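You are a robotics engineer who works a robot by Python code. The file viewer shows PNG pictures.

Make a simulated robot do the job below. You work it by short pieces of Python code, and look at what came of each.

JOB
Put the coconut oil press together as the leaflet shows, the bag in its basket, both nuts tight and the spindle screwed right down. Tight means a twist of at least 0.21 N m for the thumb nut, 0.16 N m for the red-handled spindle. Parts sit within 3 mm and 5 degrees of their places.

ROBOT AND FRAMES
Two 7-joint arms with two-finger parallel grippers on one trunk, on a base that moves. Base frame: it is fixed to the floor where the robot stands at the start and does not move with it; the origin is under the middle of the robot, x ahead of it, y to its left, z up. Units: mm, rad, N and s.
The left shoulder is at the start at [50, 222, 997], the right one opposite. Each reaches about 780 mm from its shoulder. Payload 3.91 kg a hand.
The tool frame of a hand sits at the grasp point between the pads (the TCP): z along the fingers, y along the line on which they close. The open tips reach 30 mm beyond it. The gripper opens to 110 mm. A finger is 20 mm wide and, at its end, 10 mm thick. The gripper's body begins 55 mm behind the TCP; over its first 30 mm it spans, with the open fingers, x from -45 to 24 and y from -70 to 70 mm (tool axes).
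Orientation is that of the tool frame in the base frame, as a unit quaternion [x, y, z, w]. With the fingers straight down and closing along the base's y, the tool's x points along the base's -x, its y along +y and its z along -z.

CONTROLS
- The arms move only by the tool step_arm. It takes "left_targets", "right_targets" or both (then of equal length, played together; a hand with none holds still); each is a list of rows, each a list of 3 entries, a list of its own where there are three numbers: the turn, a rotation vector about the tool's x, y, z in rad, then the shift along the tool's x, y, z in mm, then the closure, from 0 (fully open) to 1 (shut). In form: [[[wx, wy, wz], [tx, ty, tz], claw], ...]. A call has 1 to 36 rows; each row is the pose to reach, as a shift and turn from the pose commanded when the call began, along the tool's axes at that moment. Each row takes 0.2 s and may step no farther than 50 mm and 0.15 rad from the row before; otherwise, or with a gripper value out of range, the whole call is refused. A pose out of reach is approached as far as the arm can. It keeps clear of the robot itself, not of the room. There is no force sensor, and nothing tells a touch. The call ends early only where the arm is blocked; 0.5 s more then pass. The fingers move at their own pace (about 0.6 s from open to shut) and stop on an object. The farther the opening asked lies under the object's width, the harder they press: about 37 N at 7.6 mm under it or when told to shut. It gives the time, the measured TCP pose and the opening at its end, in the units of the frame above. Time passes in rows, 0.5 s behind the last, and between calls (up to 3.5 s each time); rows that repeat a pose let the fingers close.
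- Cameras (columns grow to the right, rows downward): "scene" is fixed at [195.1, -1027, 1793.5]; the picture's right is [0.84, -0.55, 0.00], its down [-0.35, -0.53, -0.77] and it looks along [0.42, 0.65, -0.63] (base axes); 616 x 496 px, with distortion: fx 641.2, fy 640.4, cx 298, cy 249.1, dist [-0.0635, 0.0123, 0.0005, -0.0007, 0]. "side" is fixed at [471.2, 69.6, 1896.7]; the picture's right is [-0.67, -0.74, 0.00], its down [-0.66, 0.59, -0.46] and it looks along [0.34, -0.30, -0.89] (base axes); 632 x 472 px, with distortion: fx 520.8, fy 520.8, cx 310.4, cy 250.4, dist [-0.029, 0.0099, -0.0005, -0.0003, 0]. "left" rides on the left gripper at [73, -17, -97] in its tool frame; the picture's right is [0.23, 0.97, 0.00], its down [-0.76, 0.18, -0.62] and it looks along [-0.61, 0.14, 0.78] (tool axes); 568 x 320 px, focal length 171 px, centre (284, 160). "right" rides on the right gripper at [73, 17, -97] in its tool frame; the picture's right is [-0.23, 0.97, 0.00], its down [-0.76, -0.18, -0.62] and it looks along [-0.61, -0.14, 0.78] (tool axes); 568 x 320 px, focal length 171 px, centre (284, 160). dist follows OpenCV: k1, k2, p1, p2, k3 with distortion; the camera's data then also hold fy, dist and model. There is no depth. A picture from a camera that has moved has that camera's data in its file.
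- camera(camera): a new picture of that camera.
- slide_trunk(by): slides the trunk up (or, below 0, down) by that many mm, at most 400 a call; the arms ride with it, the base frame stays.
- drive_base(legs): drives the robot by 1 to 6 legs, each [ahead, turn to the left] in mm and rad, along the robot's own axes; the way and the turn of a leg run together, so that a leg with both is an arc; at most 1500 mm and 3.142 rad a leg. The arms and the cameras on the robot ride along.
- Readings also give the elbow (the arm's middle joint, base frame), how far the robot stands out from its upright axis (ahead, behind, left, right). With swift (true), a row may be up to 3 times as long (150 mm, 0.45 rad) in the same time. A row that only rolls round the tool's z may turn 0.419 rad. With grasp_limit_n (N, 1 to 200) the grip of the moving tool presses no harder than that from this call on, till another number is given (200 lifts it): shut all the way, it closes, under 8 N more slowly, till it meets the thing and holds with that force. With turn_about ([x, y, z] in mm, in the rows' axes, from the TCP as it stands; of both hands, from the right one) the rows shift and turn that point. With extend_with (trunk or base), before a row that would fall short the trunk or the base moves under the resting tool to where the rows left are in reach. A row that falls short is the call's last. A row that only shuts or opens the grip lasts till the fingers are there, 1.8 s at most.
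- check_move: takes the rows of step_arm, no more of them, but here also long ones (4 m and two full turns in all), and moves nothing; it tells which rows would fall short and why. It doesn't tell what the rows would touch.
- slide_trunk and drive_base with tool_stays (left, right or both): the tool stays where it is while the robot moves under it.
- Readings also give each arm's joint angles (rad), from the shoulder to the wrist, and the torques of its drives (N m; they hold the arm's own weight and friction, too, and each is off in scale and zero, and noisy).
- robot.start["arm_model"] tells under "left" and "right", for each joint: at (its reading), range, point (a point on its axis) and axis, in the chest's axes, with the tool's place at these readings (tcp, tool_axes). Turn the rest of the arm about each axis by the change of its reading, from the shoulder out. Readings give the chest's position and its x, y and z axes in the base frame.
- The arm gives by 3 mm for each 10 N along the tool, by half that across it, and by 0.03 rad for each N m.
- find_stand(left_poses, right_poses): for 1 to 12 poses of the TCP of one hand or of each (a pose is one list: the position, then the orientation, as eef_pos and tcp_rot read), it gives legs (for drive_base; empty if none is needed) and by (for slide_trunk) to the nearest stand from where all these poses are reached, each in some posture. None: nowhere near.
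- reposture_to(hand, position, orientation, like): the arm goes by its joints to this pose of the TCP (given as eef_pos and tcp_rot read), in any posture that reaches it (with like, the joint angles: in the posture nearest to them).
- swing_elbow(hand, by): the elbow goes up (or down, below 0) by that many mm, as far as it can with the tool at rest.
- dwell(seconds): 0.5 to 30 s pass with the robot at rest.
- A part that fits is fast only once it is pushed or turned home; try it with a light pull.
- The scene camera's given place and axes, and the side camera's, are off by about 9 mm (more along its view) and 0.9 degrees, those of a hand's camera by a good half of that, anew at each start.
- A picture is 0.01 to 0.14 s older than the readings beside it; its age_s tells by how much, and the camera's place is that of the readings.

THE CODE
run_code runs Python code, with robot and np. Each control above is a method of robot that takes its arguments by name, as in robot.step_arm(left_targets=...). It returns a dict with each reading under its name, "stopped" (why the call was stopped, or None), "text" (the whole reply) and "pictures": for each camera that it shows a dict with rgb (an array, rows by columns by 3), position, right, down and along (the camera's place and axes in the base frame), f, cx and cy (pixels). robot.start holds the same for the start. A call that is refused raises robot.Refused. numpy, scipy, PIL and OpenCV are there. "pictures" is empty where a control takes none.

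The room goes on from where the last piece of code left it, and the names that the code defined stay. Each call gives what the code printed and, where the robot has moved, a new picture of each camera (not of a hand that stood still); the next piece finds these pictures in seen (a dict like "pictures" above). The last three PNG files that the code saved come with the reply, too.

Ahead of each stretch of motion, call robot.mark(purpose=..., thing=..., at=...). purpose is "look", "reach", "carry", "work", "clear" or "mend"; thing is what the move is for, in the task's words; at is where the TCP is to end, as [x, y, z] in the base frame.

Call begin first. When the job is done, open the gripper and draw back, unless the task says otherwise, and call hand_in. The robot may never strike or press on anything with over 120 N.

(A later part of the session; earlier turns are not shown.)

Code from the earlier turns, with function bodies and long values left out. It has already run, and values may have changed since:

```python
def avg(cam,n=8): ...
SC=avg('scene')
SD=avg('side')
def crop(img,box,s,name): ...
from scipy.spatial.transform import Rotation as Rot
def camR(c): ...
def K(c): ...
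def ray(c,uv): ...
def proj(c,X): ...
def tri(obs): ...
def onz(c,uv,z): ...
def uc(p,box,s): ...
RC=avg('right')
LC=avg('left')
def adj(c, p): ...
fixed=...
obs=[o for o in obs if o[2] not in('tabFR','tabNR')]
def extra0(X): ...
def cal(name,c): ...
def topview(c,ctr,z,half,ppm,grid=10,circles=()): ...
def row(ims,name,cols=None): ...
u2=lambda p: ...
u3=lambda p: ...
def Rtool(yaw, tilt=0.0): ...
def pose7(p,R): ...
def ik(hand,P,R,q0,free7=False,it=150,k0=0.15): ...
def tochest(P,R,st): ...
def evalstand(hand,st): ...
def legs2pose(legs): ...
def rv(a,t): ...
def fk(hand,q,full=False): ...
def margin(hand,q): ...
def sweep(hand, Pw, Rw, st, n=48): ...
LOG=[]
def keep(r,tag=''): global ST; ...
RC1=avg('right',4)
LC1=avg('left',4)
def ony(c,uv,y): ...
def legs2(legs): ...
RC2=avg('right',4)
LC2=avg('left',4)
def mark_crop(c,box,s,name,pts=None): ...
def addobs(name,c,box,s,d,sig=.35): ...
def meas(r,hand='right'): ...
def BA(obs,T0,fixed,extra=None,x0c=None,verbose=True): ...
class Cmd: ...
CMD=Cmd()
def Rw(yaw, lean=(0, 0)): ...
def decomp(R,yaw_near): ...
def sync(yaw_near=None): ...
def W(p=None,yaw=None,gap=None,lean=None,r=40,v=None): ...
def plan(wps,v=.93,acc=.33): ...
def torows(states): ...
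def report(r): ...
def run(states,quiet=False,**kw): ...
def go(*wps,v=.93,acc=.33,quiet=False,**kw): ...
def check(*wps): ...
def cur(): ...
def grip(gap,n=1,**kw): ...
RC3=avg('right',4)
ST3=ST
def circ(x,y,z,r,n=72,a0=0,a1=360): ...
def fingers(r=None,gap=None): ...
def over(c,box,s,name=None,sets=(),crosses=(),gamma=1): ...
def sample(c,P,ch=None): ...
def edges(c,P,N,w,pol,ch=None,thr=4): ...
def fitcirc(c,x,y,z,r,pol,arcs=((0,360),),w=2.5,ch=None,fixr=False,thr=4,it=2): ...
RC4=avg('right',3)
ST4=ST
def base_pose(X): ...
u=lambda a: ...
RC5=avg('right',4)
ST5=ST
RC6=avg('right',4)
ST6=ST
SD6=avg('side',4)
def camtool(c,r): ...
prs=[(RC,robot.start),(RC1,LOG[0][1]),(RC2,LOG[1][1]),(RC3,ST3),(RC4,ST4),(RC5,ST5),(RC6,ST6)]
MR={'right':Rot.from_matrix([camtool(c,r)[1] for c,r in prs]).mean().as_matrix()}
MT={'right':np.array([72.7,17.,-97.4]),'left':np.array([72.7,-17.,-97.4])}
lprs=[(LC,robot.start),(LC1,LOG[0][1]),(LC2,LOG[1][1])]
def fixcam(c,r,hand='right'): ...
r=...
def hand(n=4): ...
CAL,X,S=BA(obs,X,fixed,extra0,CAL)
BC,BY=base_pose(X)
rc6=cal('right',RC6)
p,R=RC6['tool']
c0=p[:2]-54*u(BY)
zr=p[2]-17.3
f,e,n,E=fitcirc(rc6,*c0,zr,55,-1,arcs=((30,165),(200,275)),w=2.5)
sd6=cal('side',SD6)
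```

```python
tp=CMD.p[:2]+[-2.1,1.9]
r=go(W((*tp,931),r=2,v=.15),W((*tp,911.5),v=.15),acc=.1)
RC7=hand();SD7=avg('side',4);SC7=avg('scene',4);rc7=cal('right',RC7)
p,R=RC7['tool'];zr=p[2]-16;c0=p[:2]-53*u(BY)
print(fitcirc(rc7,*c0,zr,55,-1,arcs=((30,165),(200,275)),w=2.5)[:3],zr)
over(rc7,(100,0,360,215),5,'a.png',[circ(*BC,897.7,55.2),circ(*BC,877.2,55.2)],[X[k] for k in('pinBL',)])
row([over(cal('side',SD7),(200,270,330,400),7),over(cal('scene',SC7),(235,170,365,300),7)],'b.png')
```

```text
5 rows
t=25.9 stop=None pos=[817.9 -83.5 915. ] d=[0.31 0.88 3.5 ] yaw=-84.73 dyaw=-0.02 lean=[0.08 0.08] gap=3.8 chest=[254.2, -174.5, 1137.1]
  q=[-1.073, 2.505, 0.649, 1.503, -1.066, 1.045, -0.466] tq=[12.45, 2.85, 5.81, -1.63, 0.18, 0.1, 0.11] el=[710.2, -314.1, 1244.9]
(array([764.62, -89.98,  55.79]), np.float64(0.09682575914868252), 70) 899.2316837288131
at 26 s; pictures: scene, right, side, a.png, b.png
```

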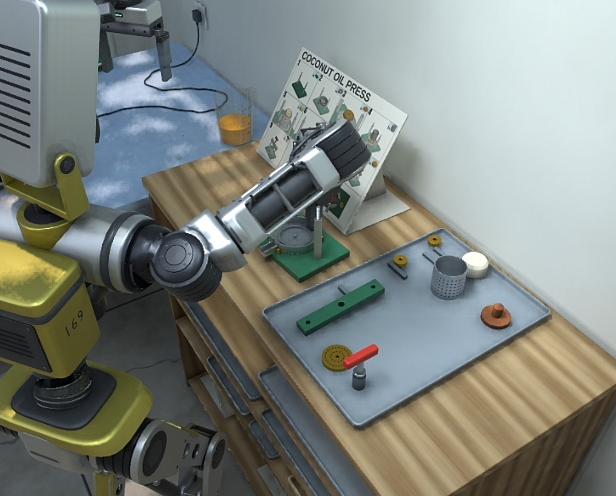

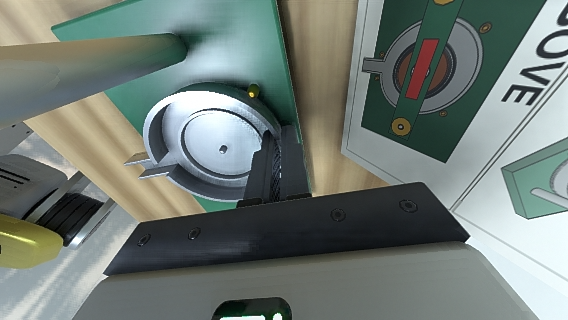

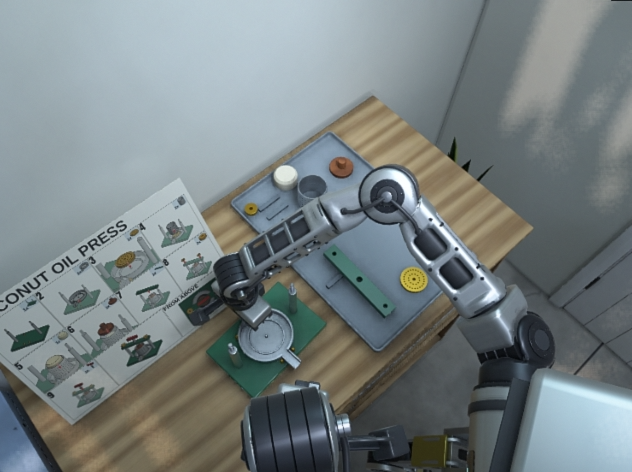

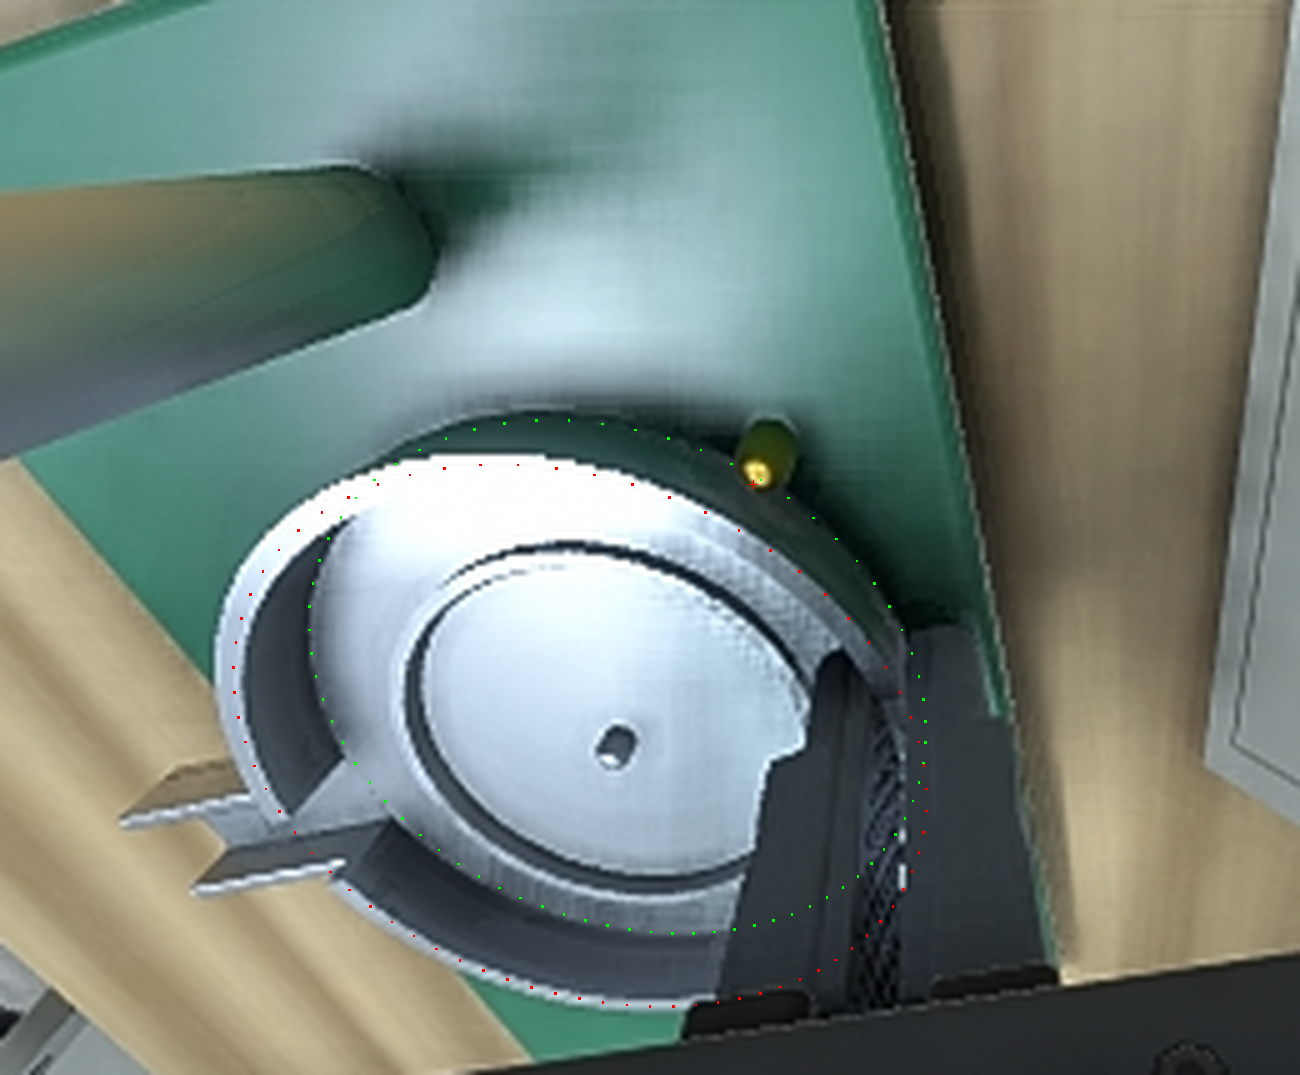

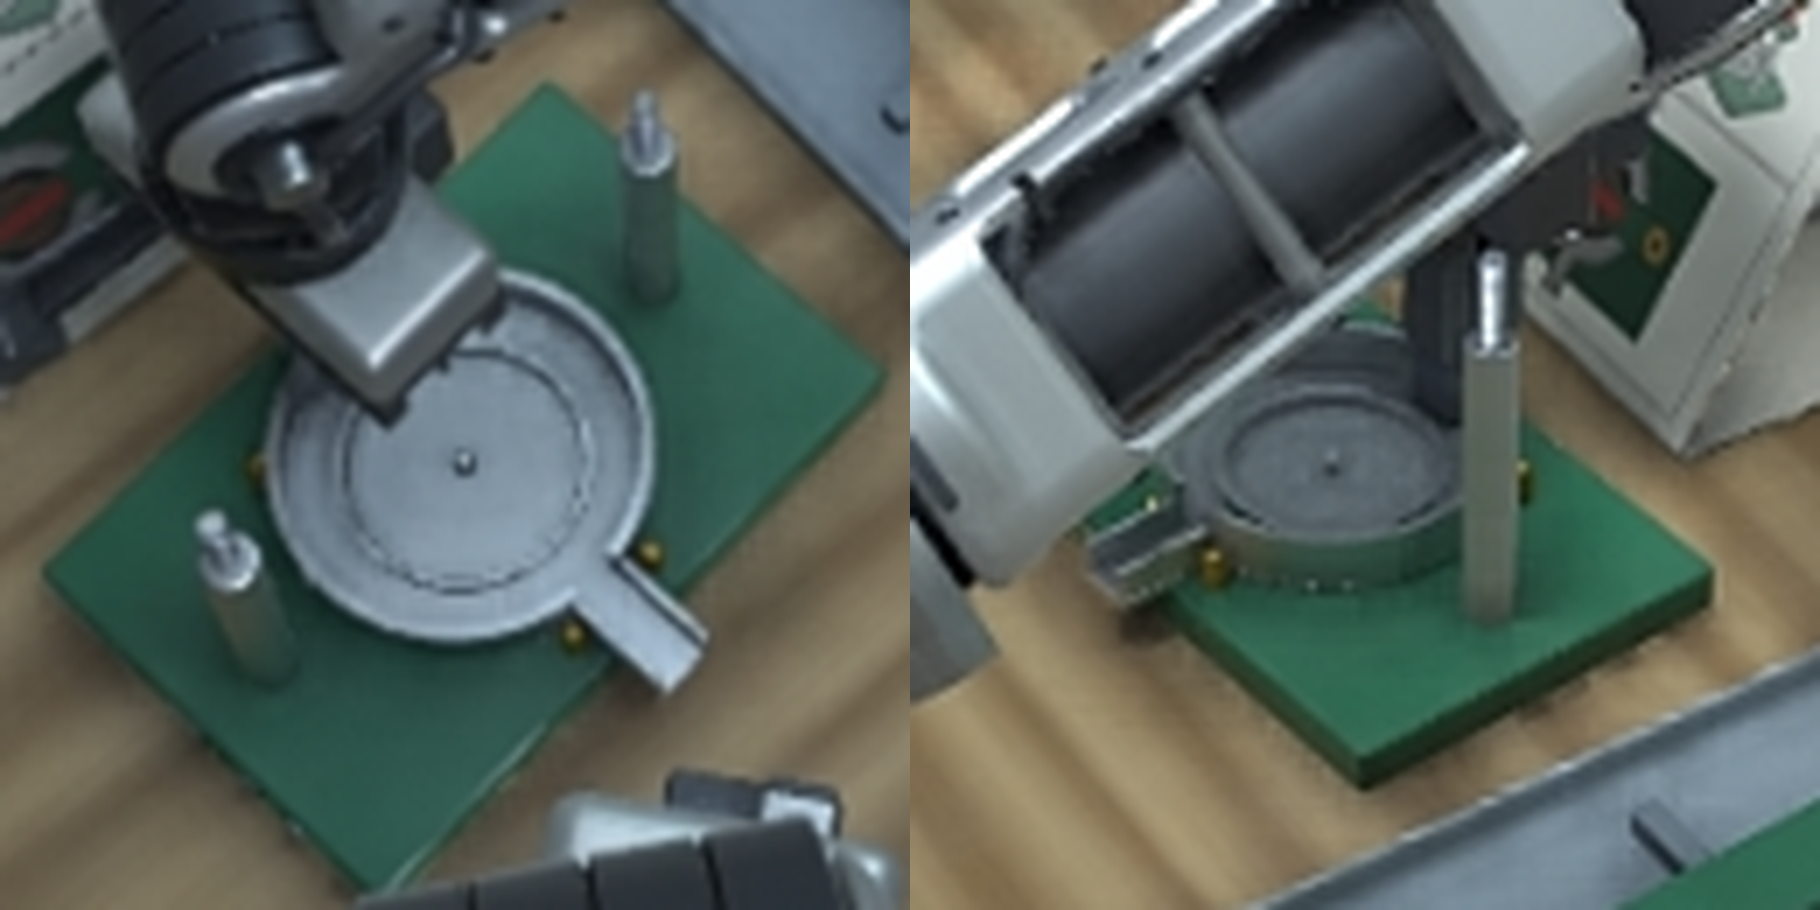

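```python
pcn=np.array([764.9,-89.5])
f=fitcirc(rc7,*c0,zr+.8,55,-1,arcs=((30,165),(200,275)),w=2.5)[0];print(f);pcn=f[:2];zr7=zr+.8
ims=[]
for dz in (11,13,15,17):
    ims.append(topview(rc7,pcn,zr7-dz,45,8,grid=0,circles=[(*pcn,34),(*pcn,37),(*pcn,2.5),(*pcn,51.7)]))
row(ims,'a.png',2)
```

```text
[765.09 -89.37  55.37]
at 26 s; pictures: a.png
```

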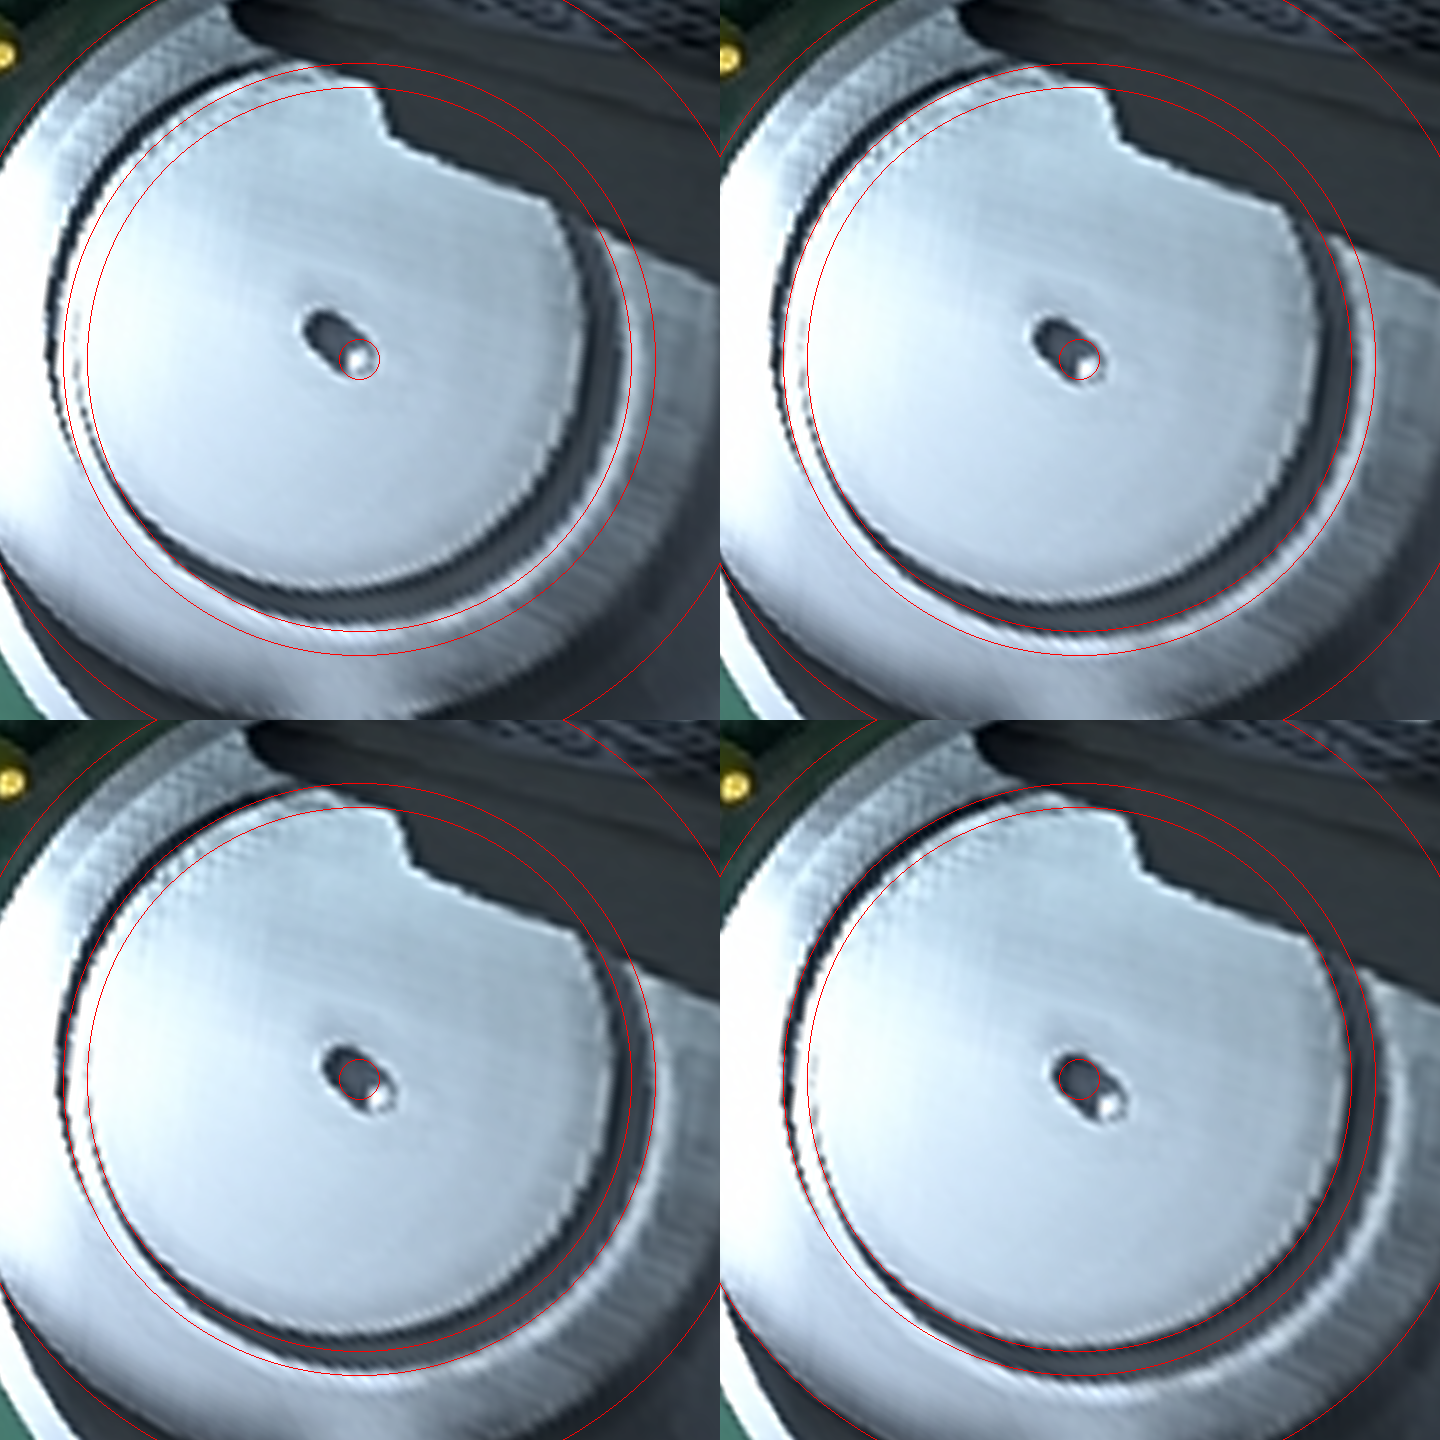

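```python
addobs('right',RC7,(100,0),5,dict(pinBL=(759,470)),.6)
print(X['plate'])
robot.mark(purpose='clear',thing='drip pan of the press',at=[*CMD.p[:2].tolist(),1000])
s=cur();s[6]=12;s[2]+=1.5
run([s],quiet=True)
pl=X['plate'][:2]
w=[W((*CMD.p[:2],1015),r=45),W((812,-260,1015),r=100),W((*pl,990),-90,74,r=40),W((*pl,945),v=.7)]
check(*w,W((*pl,895)))
robot.mark(purpose='reach',thing='drain plate of the press',at=[*pl.tolist(),895])
r=go(*w)
RC8=hand();rc8=cal('right',RC8)
over(rc8,(150,20,420,215),5,'a.png',[circ(*pl,X['plate'][2],29.5)],list(X.values()))
```

```text
[ 653.57 -410.63  871.92]
15 rows: every row is in reach
14 rows
t=30.4 stop=None pos=[ 652.6 -410.7  947.4] d=[-0.97 -0.07  2.4 ] yaw=-89.68 dyaw=0.32 lean=[-0.24  0.08] gap=74.0 chest=[254.2, -174.1, 1138.0]
  q=[-1.04, 0.869, 1.29, 2.431, -1.691, 1.915, -0.73] tq=[-2.07, 4.57, 6.38, 0.62, 0.09, 0.12, 0.06] el=[453.2, -600.9, 1044.8]
at 30 s; pictures: scene, right, side, a.png
```

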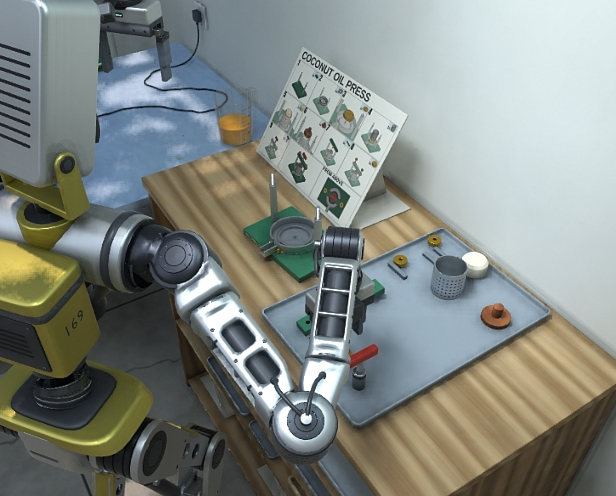

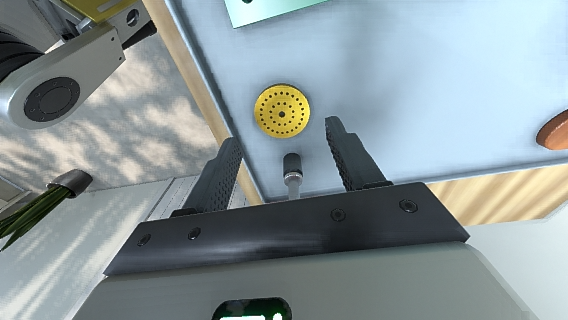

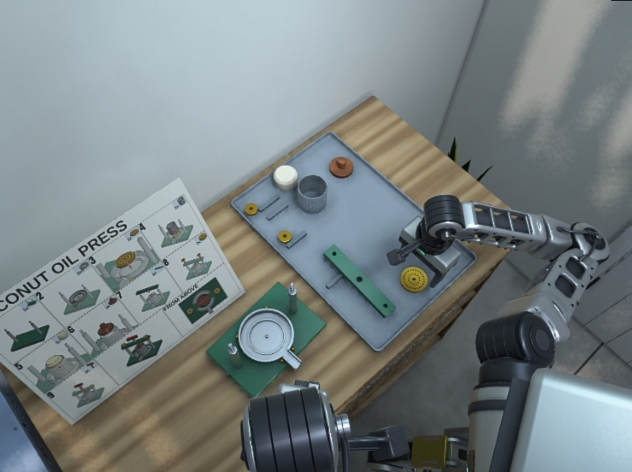

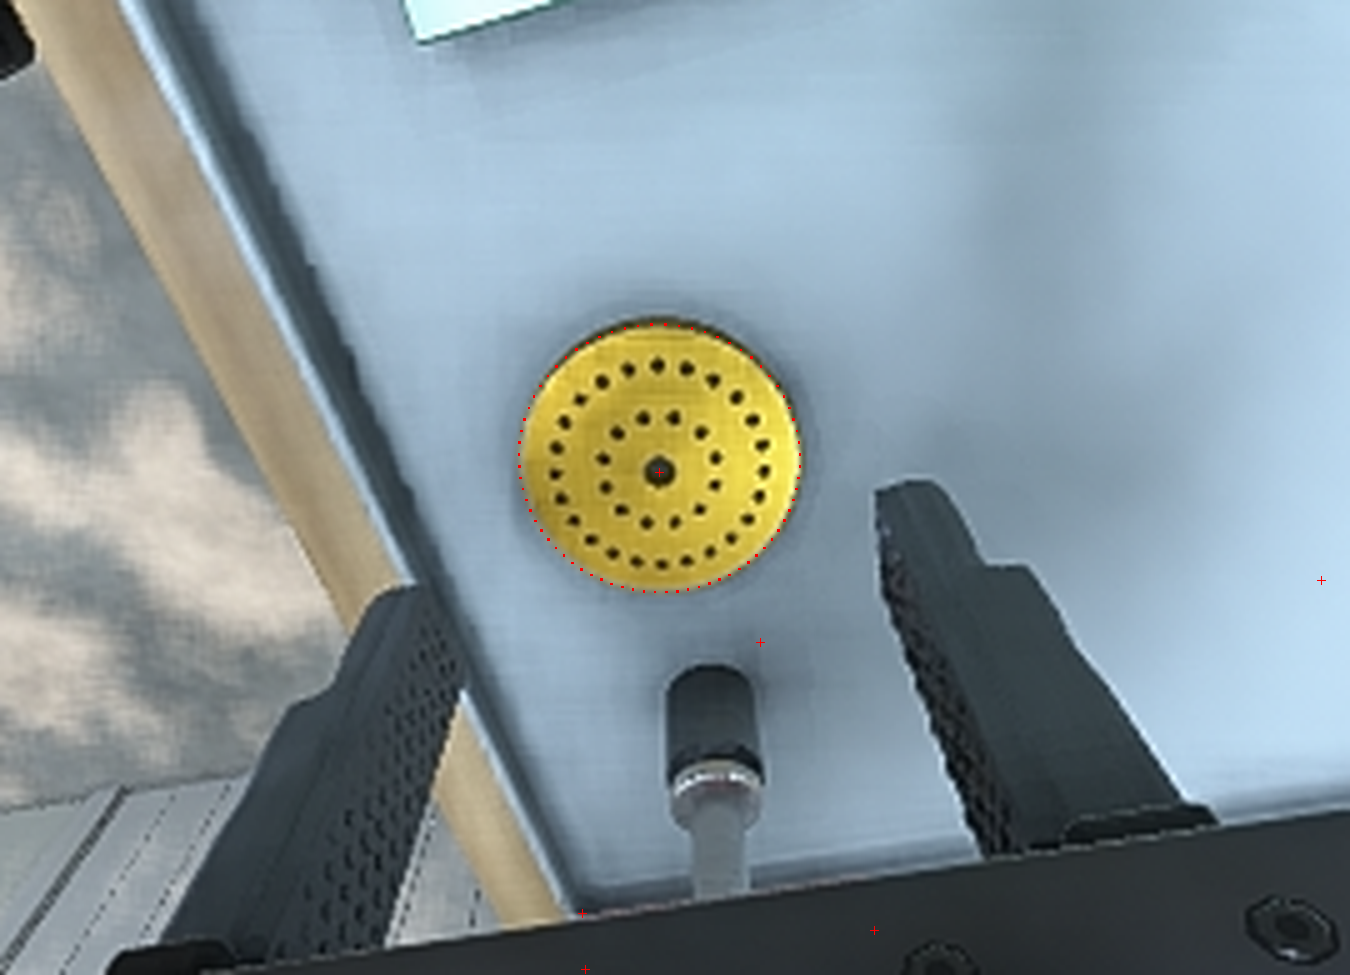

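```python
YEL=(.5,.5,-1)
f=fitcirc(rc8,*pl,X['plate'][2],29.5,-1,ch=YEL,w=2);print(f[:3])
obs.append(('right',RC8,'plate',tuple(proj(rc8,[*f[0][:2],X['plate'][2]])[0]),.3))
p,R=RC8['tool'];tp=CMD.p[:2]+(f[0][:2]-p[:2]);print(tp)
st=plan([W((*tp,915),gap=70,r=10),W((*tp,894.5),v=.35)]);s=st[-1].copy();s[6]=0
r=run(np.vstack([st,st[-1],s]),grasp_limit_n=25)
RC9=hand();rc9=cal('right',RC9);p,R=RC9['tool']
for z in (871,872,873):
    f=fitcirc(rc9,*p[:2],z,29.3,-1,ch=YEL,w=2.5,arcs=((40,140),(235,300)));print(z,f[:3],p)
over(rc9,(200,70,380,215),6,'a.png',[circ(*p[:2],872,29.3),circ(*p[:2],864,29.3)],fingers())
```

```text
(array([ 653.7 , -410.4 ,   29.07]), np.float64(0.07499138571560948), 120)
[ 654.34 -410.17]
6 rows
t=32.8 stop=None pos=[ 653.4 -412.   895.4] d=[-0.94 -1.83  0.9 ] yaw=-89.68 dyaw=0.32 lean=[-0.24  0.08] gap=57.6 chest=[255.1, -175.1, 1137.2]
  q=[-1.016, 0.801, 1.082, 2.409, -1.878, 1.806, -0.791] tq=[-2.43, 4.14, 6.48, 1.24, 0.03, 0.09, 0.0] el=[440.6, -595.7, 1027.0]
871 (array([ 653.55, -411.45,   29.11]), np.float64(0.052764321348185206), 54) [ 653.6 -411.9  895.7]
872 (array([ 653.71, -410.84,   28.87]), np.float64(0.05197182219454177), 54) [ 653.6 -411.9  895.7]
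873 (array([ 653.87, -410.23,   28.63]), np.float64(0.043842391822083826), 54) [ 653.6 -411.9  895.7]
at 33 s; pictures: scene, right, side, a.png
```

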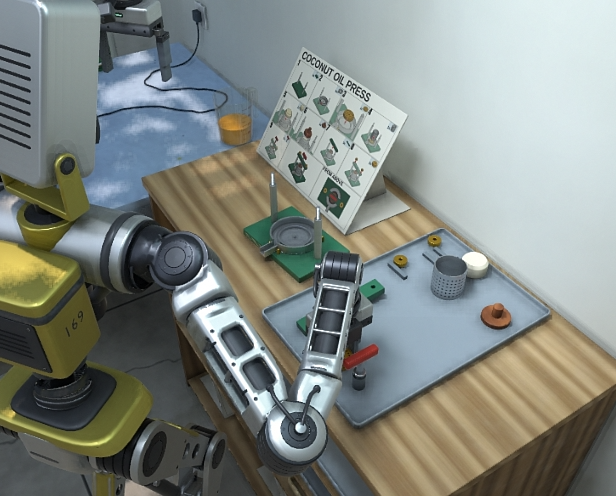

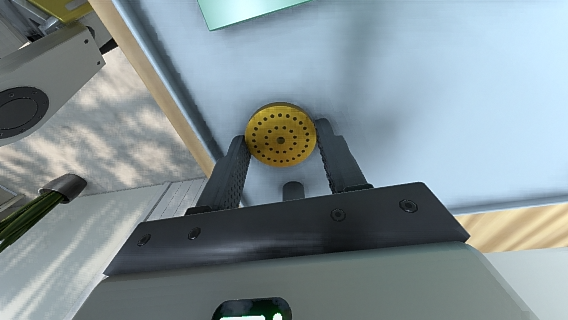

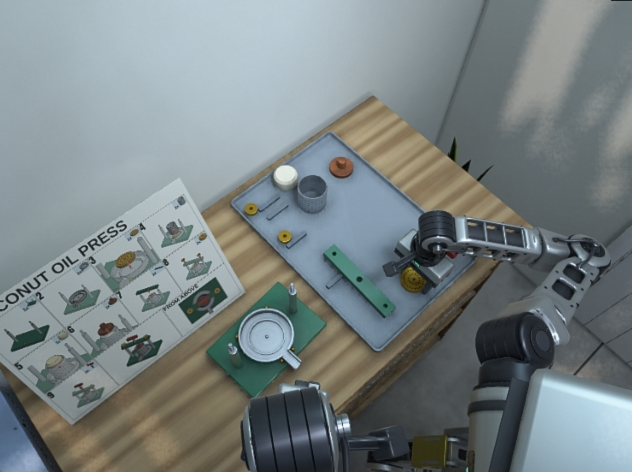

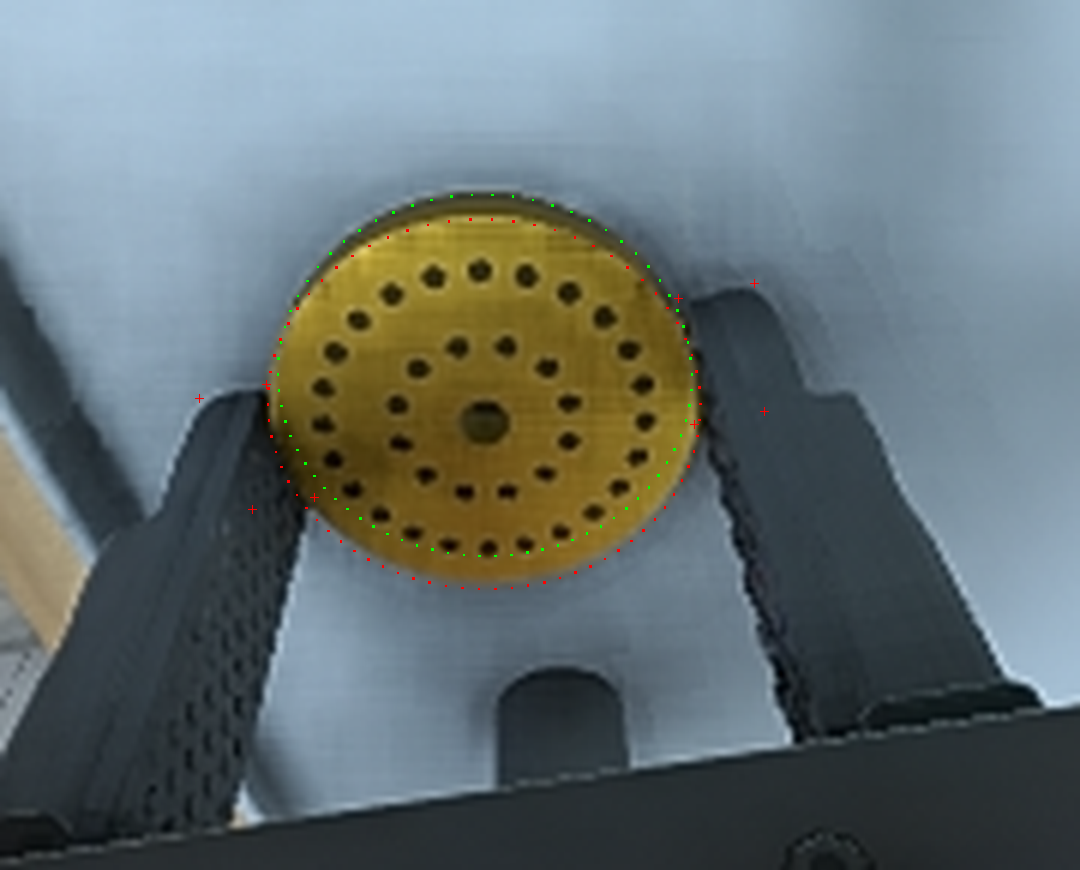

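```python
def toolray(c,uv,zt):
    p,R=c['tool'];o,d=ray(c,uv);o=R.T@(o-p);d=R.T@d;return o+d*(zt-o[2])/d[2]
print([toolray(rc9,u3(q),-55) for q in ((420,662),(1270,545))])
PC=np.array([764.8,-91.3])
w=[W((*CMD.p[:2],1000),r=40),W((720,-250,1075),-45,r=120),W((*PC,1075),BY,r=25),W((*PC,1000),v=.7)]
c=check(*w,W((*PC,912)))
if 'every row' in c['text']:
    robot.mark(purpose='carry',thing='drain plate of the press',at=[*PC.tolist(),912])
    r=go(*w,acc=.28)
    RC10=hand();rc10=cal('right',RC10)
    over(rc10,(120,0,460,215),5,'a.png',[circ(*PC,898.5,55.2),circ(*PC,885.5,34.5)],[X[k] for k in X if k[:3] in('pin','pos') or k[0]=='c'])
```

```text
[array([ 23.27, -54.17, -55.  ]), array([ 21.97,  55.98, -55.  ])]
21 rows: every row is in reach
19 rows
t=36.9 stop=None pos=[ 766.3  -92.1 1002.3] d=[ 1.5 -0.8  2.3] yaw=5.73 dyaw=0.35 lean=[-0.23 -0.01] gap=57.6 chest=[255.3, -175.1, 1137.5]
  q=[-0.977, 2.327, 0.942, 1.733, -1.203, 1.354, -1.833] tq=[12.94, 2.31, 8.91, -1.42, -0.05, 0.01, 0.07] el=[702.0, -366.4, 1248.7]
at 37 s; pictures: scene, right, side, a.png
```

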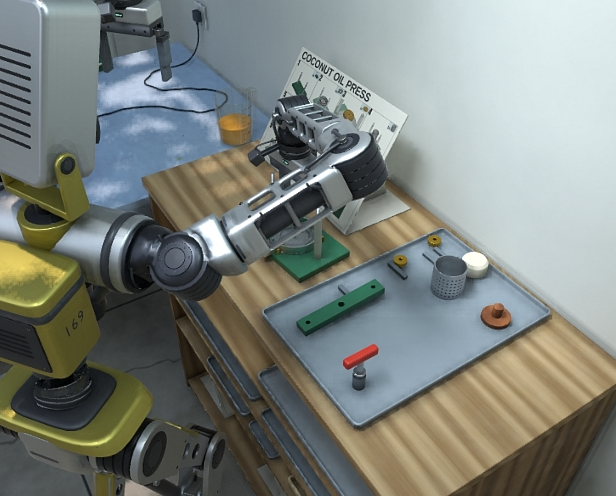

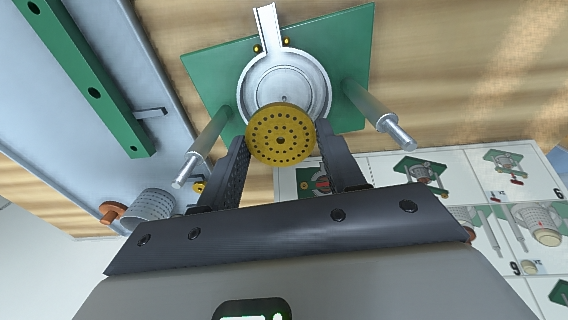

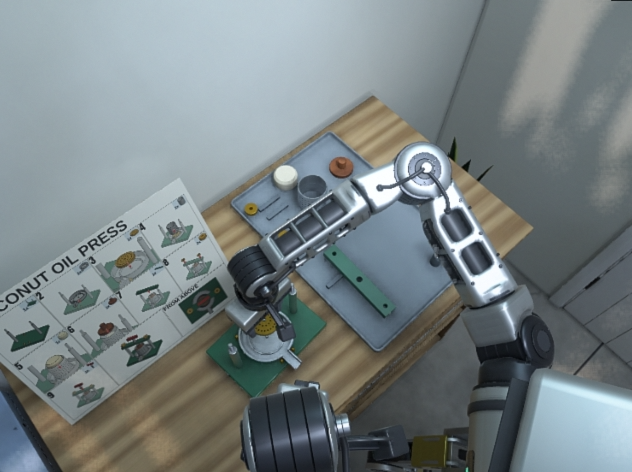

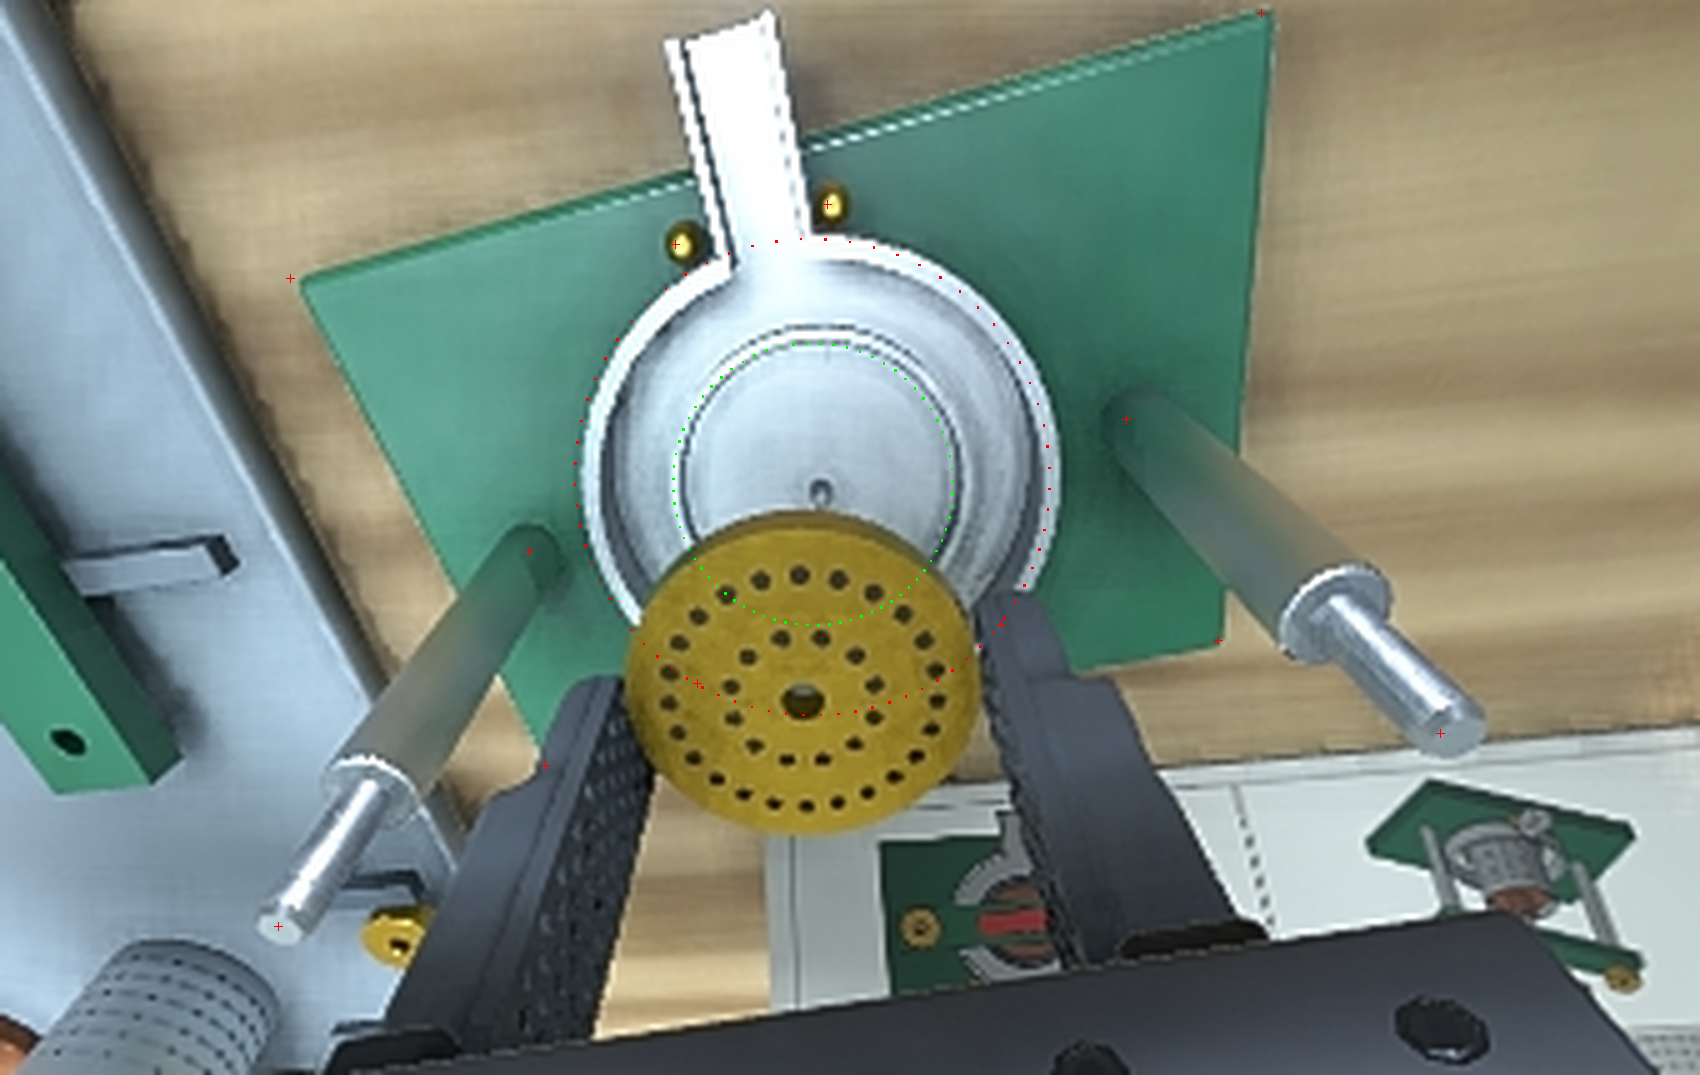

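```python
p,R=RC10['tool']
fr=fitcirc(rc10,*PC,898.5,55.2,-1,arcs=((75,165),(205,290)),w=3.5);print('rim',fr[:3])
fi=fitcirc(rc10,*fr[0][:2],885.5,34.5,1,arcs=((90,280),),w=1.5);print('ring',fi[:3])
fp=fitcirc(rc10,*p[:2],p[2]-24.2,29,-1,ch=YEL,w=2.5,arcs=((140,230),(-30,35)));print('plate',fp[:3],p)
print('pin',onz(rc10,uc((821,497),(120,0),5),887.5))
off=fr[0][:2]-fp[0][:2];print(off)
r=go(W((*(CMD.p[:2]+off*.8),924),v=.6),acc=.25)
RC11=hand();rc11=cal('right',RC11);p,R=RC11['tool']
fr=fitcirc(rc11,*PC,898.5,55.2,-1,arcs=((105,165),(205,265),(-25,35)),w=3.5);print('rim',fr[:3])
fp=fitcirc(rc11,*p[:2],p[2]-24.2,29,-1,ch=YEL,w=2.5,arcs=((140,230),(-30,35)));print('plate',fp[:3],p)
over(rc11,(150,10,420,215),6,'a.png',[fr[3],circ(*fr[0][:2],885.5,34.5),fp[3]],[X[k] for k in X if k[:3] in('pin','pos') or k[0]=='c'])
```

```text
rim (array([764.68, -89.4 ,  55.51]), np.float64(0.09108509654843999), 58)
ring (array([764.34, -89.37,  34.94]), np.float64(0.09670667106442465), 63)
plate (array([765.46, -92.43,  28.93]), np.float64(0.09500272791553499), 51) [ 766.46  -92.22 1002.35]
pin [763.96 -89.24 887.5 ]
[-0.78  3.04]
5 rows
t=38.3 stop=None pos=[762.3 -89.3 926.7] d=[-1.88 -0.43  2.7 ] yaw=5.62 dyaw=0.23 lean=[-0.23 -0.01] gap=57.6 chest=[255.3, -175.1, 1136.7]
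  q=[-1.07, 2.382, 0.81, 1.754, -1.264, 1.138, -1.792] tq=[12.85, 2.44, 8.7, -1.62, 0.11, 0.13, -0.05] el=[707.0, -347.7, 1231.2]
rim (array([767.03, -89.87,  56.65]), np.float64(0.09878880516848909), 60)
plate (array([761.58, -89.59,  29.01]), np.float64(0.05969699109600768), 51) [762.4  -89.4  926.71]
at 38 s; pictures: scene, right, side, a.png
```

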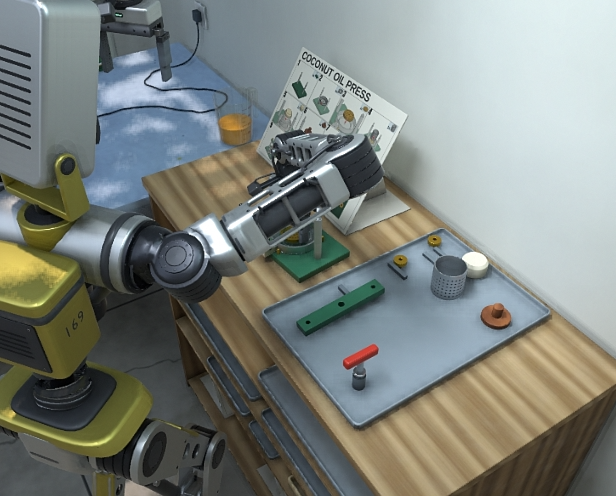

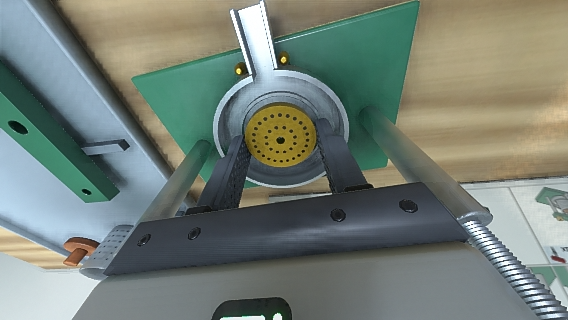

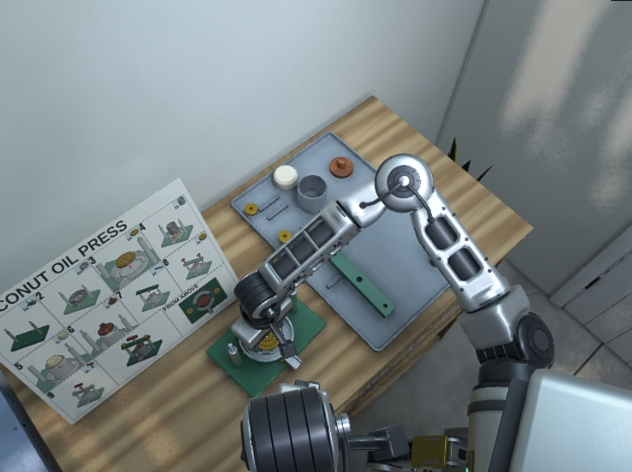

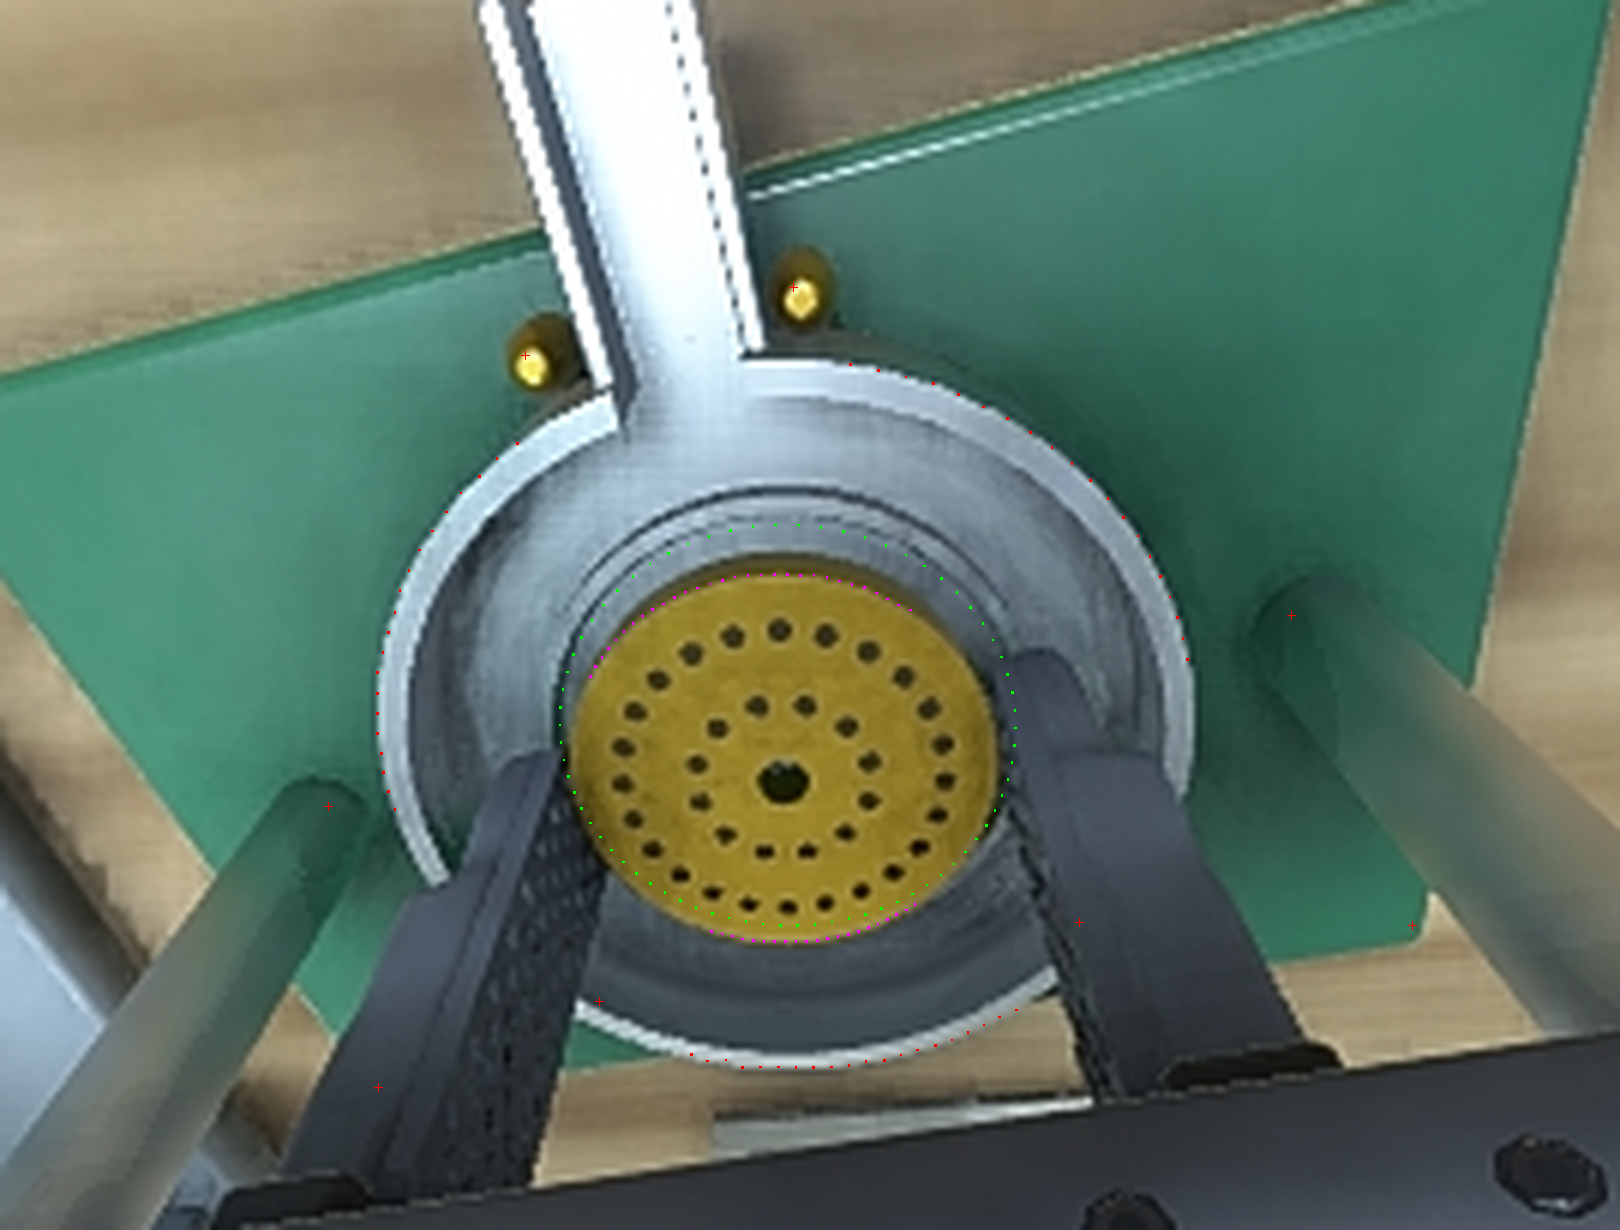

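```python
def fitcz(c,x,y,z,r,pol,**kw):
    # circle of known radius: its height follows from the apparent size
    f,e,n,E=fitcirc(c,x,y,z,r,pol,**kw);o=np.array(c['position']);k=r/f[2]
    return o+(np.array([f[0],f[1],z])-o)*k,e,n,E
A_RIM=((105,165),(205,265),(-25,35))
a=fitcz(rc11,*PC,899.5,55.4,-1,arcs=A_RIM,w=3.5)[0];print(a)
off=a[:2]-fp[0][:2];print(off)
r=go(W((*(CMD.p[:2]+off*.85),CMD.p[2]-2),v=.1),acc=.1)
def plate_state():
    C=hand();c=cal('right',C);p,R=C['tool']
    a=fitcz(c,*PC,900,55.4,-1,arcs=A_RIM,w=3.5)[0]
    b=fitcz(c,*p[:2],p[2]-24.2,29,-1,ch=YEL,w=2.5,arcs=((140,230),(-30,35)))[0]
    print('rim',a,'plate top',b,'rim-plate',a-b);return C,a,b
RC12,a,b=plate_state()
```

```text
[765.27 -89.57 901.23]
[3.69 0.01]
2 rows
t=39.1 stop=None pos=[766.9 -89.2 923.1] d=[-0.42 -0.34  1.1 ] yaw=5.62 dyaw=0.23 lean=[-0.23 -0.01] gap=57.6 chest=[255.2, -175.1, 1136.7]
  q=[-1.08, 2.384, 0.808, 1.737, -1.262, 1.134, -1.808] tq=[12.83, 2.55, 8.54, -1.45, 0.05, 0.07, 0.01] el=[709.9, -351.1, 1231.0]
rim [765.07 -89.08 900.33] plate top [766.2  -89.48 898.87] rim-plate [-1.13  0.4   1.47]
at 39 s; pictures: scene, right, side
```

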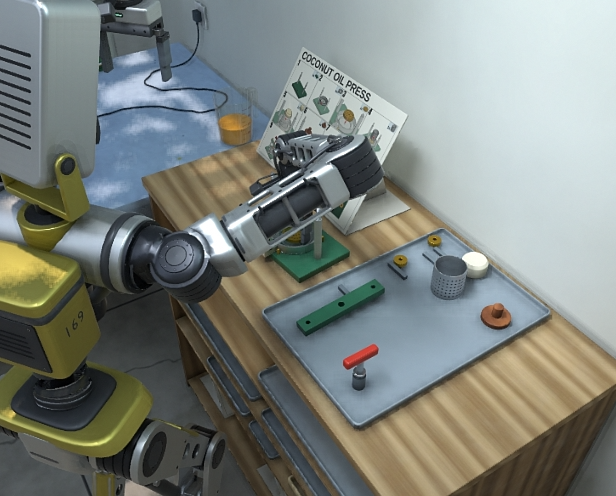

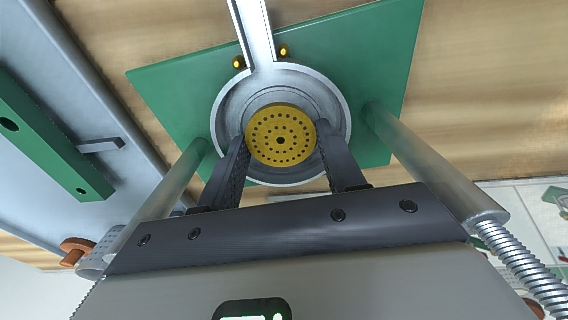

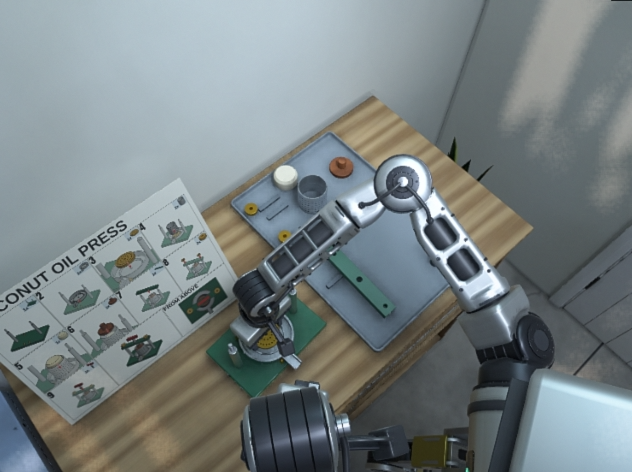

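```python
r=go(W((CMD.p[0]-.8,CMD.p[1]+.3,CMD.p[2]-6.2),v=.06),acc=.1)
RC13,a,b=plate_state()
over(cal('right',RC13),(190,50,380,200),7,'a.png')
```

```text
3 rows
t=39.8 stop=None pos=[766.4 -90.5 917.9] d=[-0.12 -1.94  2.1 ] yaw=5.62 dyaw=0.23 lean=[-0.23 -0.01] gap=57.6 chest=[255.1, -175.2, 1136.7]
  q=[-1.089, 2.386, 0.805, 1.737, -1.267, 1.122, -1.805] tq=[11.24, 2.11, 7.14, -1.03, -0.15, -0.25, -0.01] el=[713.6, -345.5, 1231.4]
rim [765.7  -90.71 898.36] plate top [765.83 -90.71 893.62] rim-plate [-0.12  0.01  4.74]
at 40 s; pictures: scene, right, side, a.png
```

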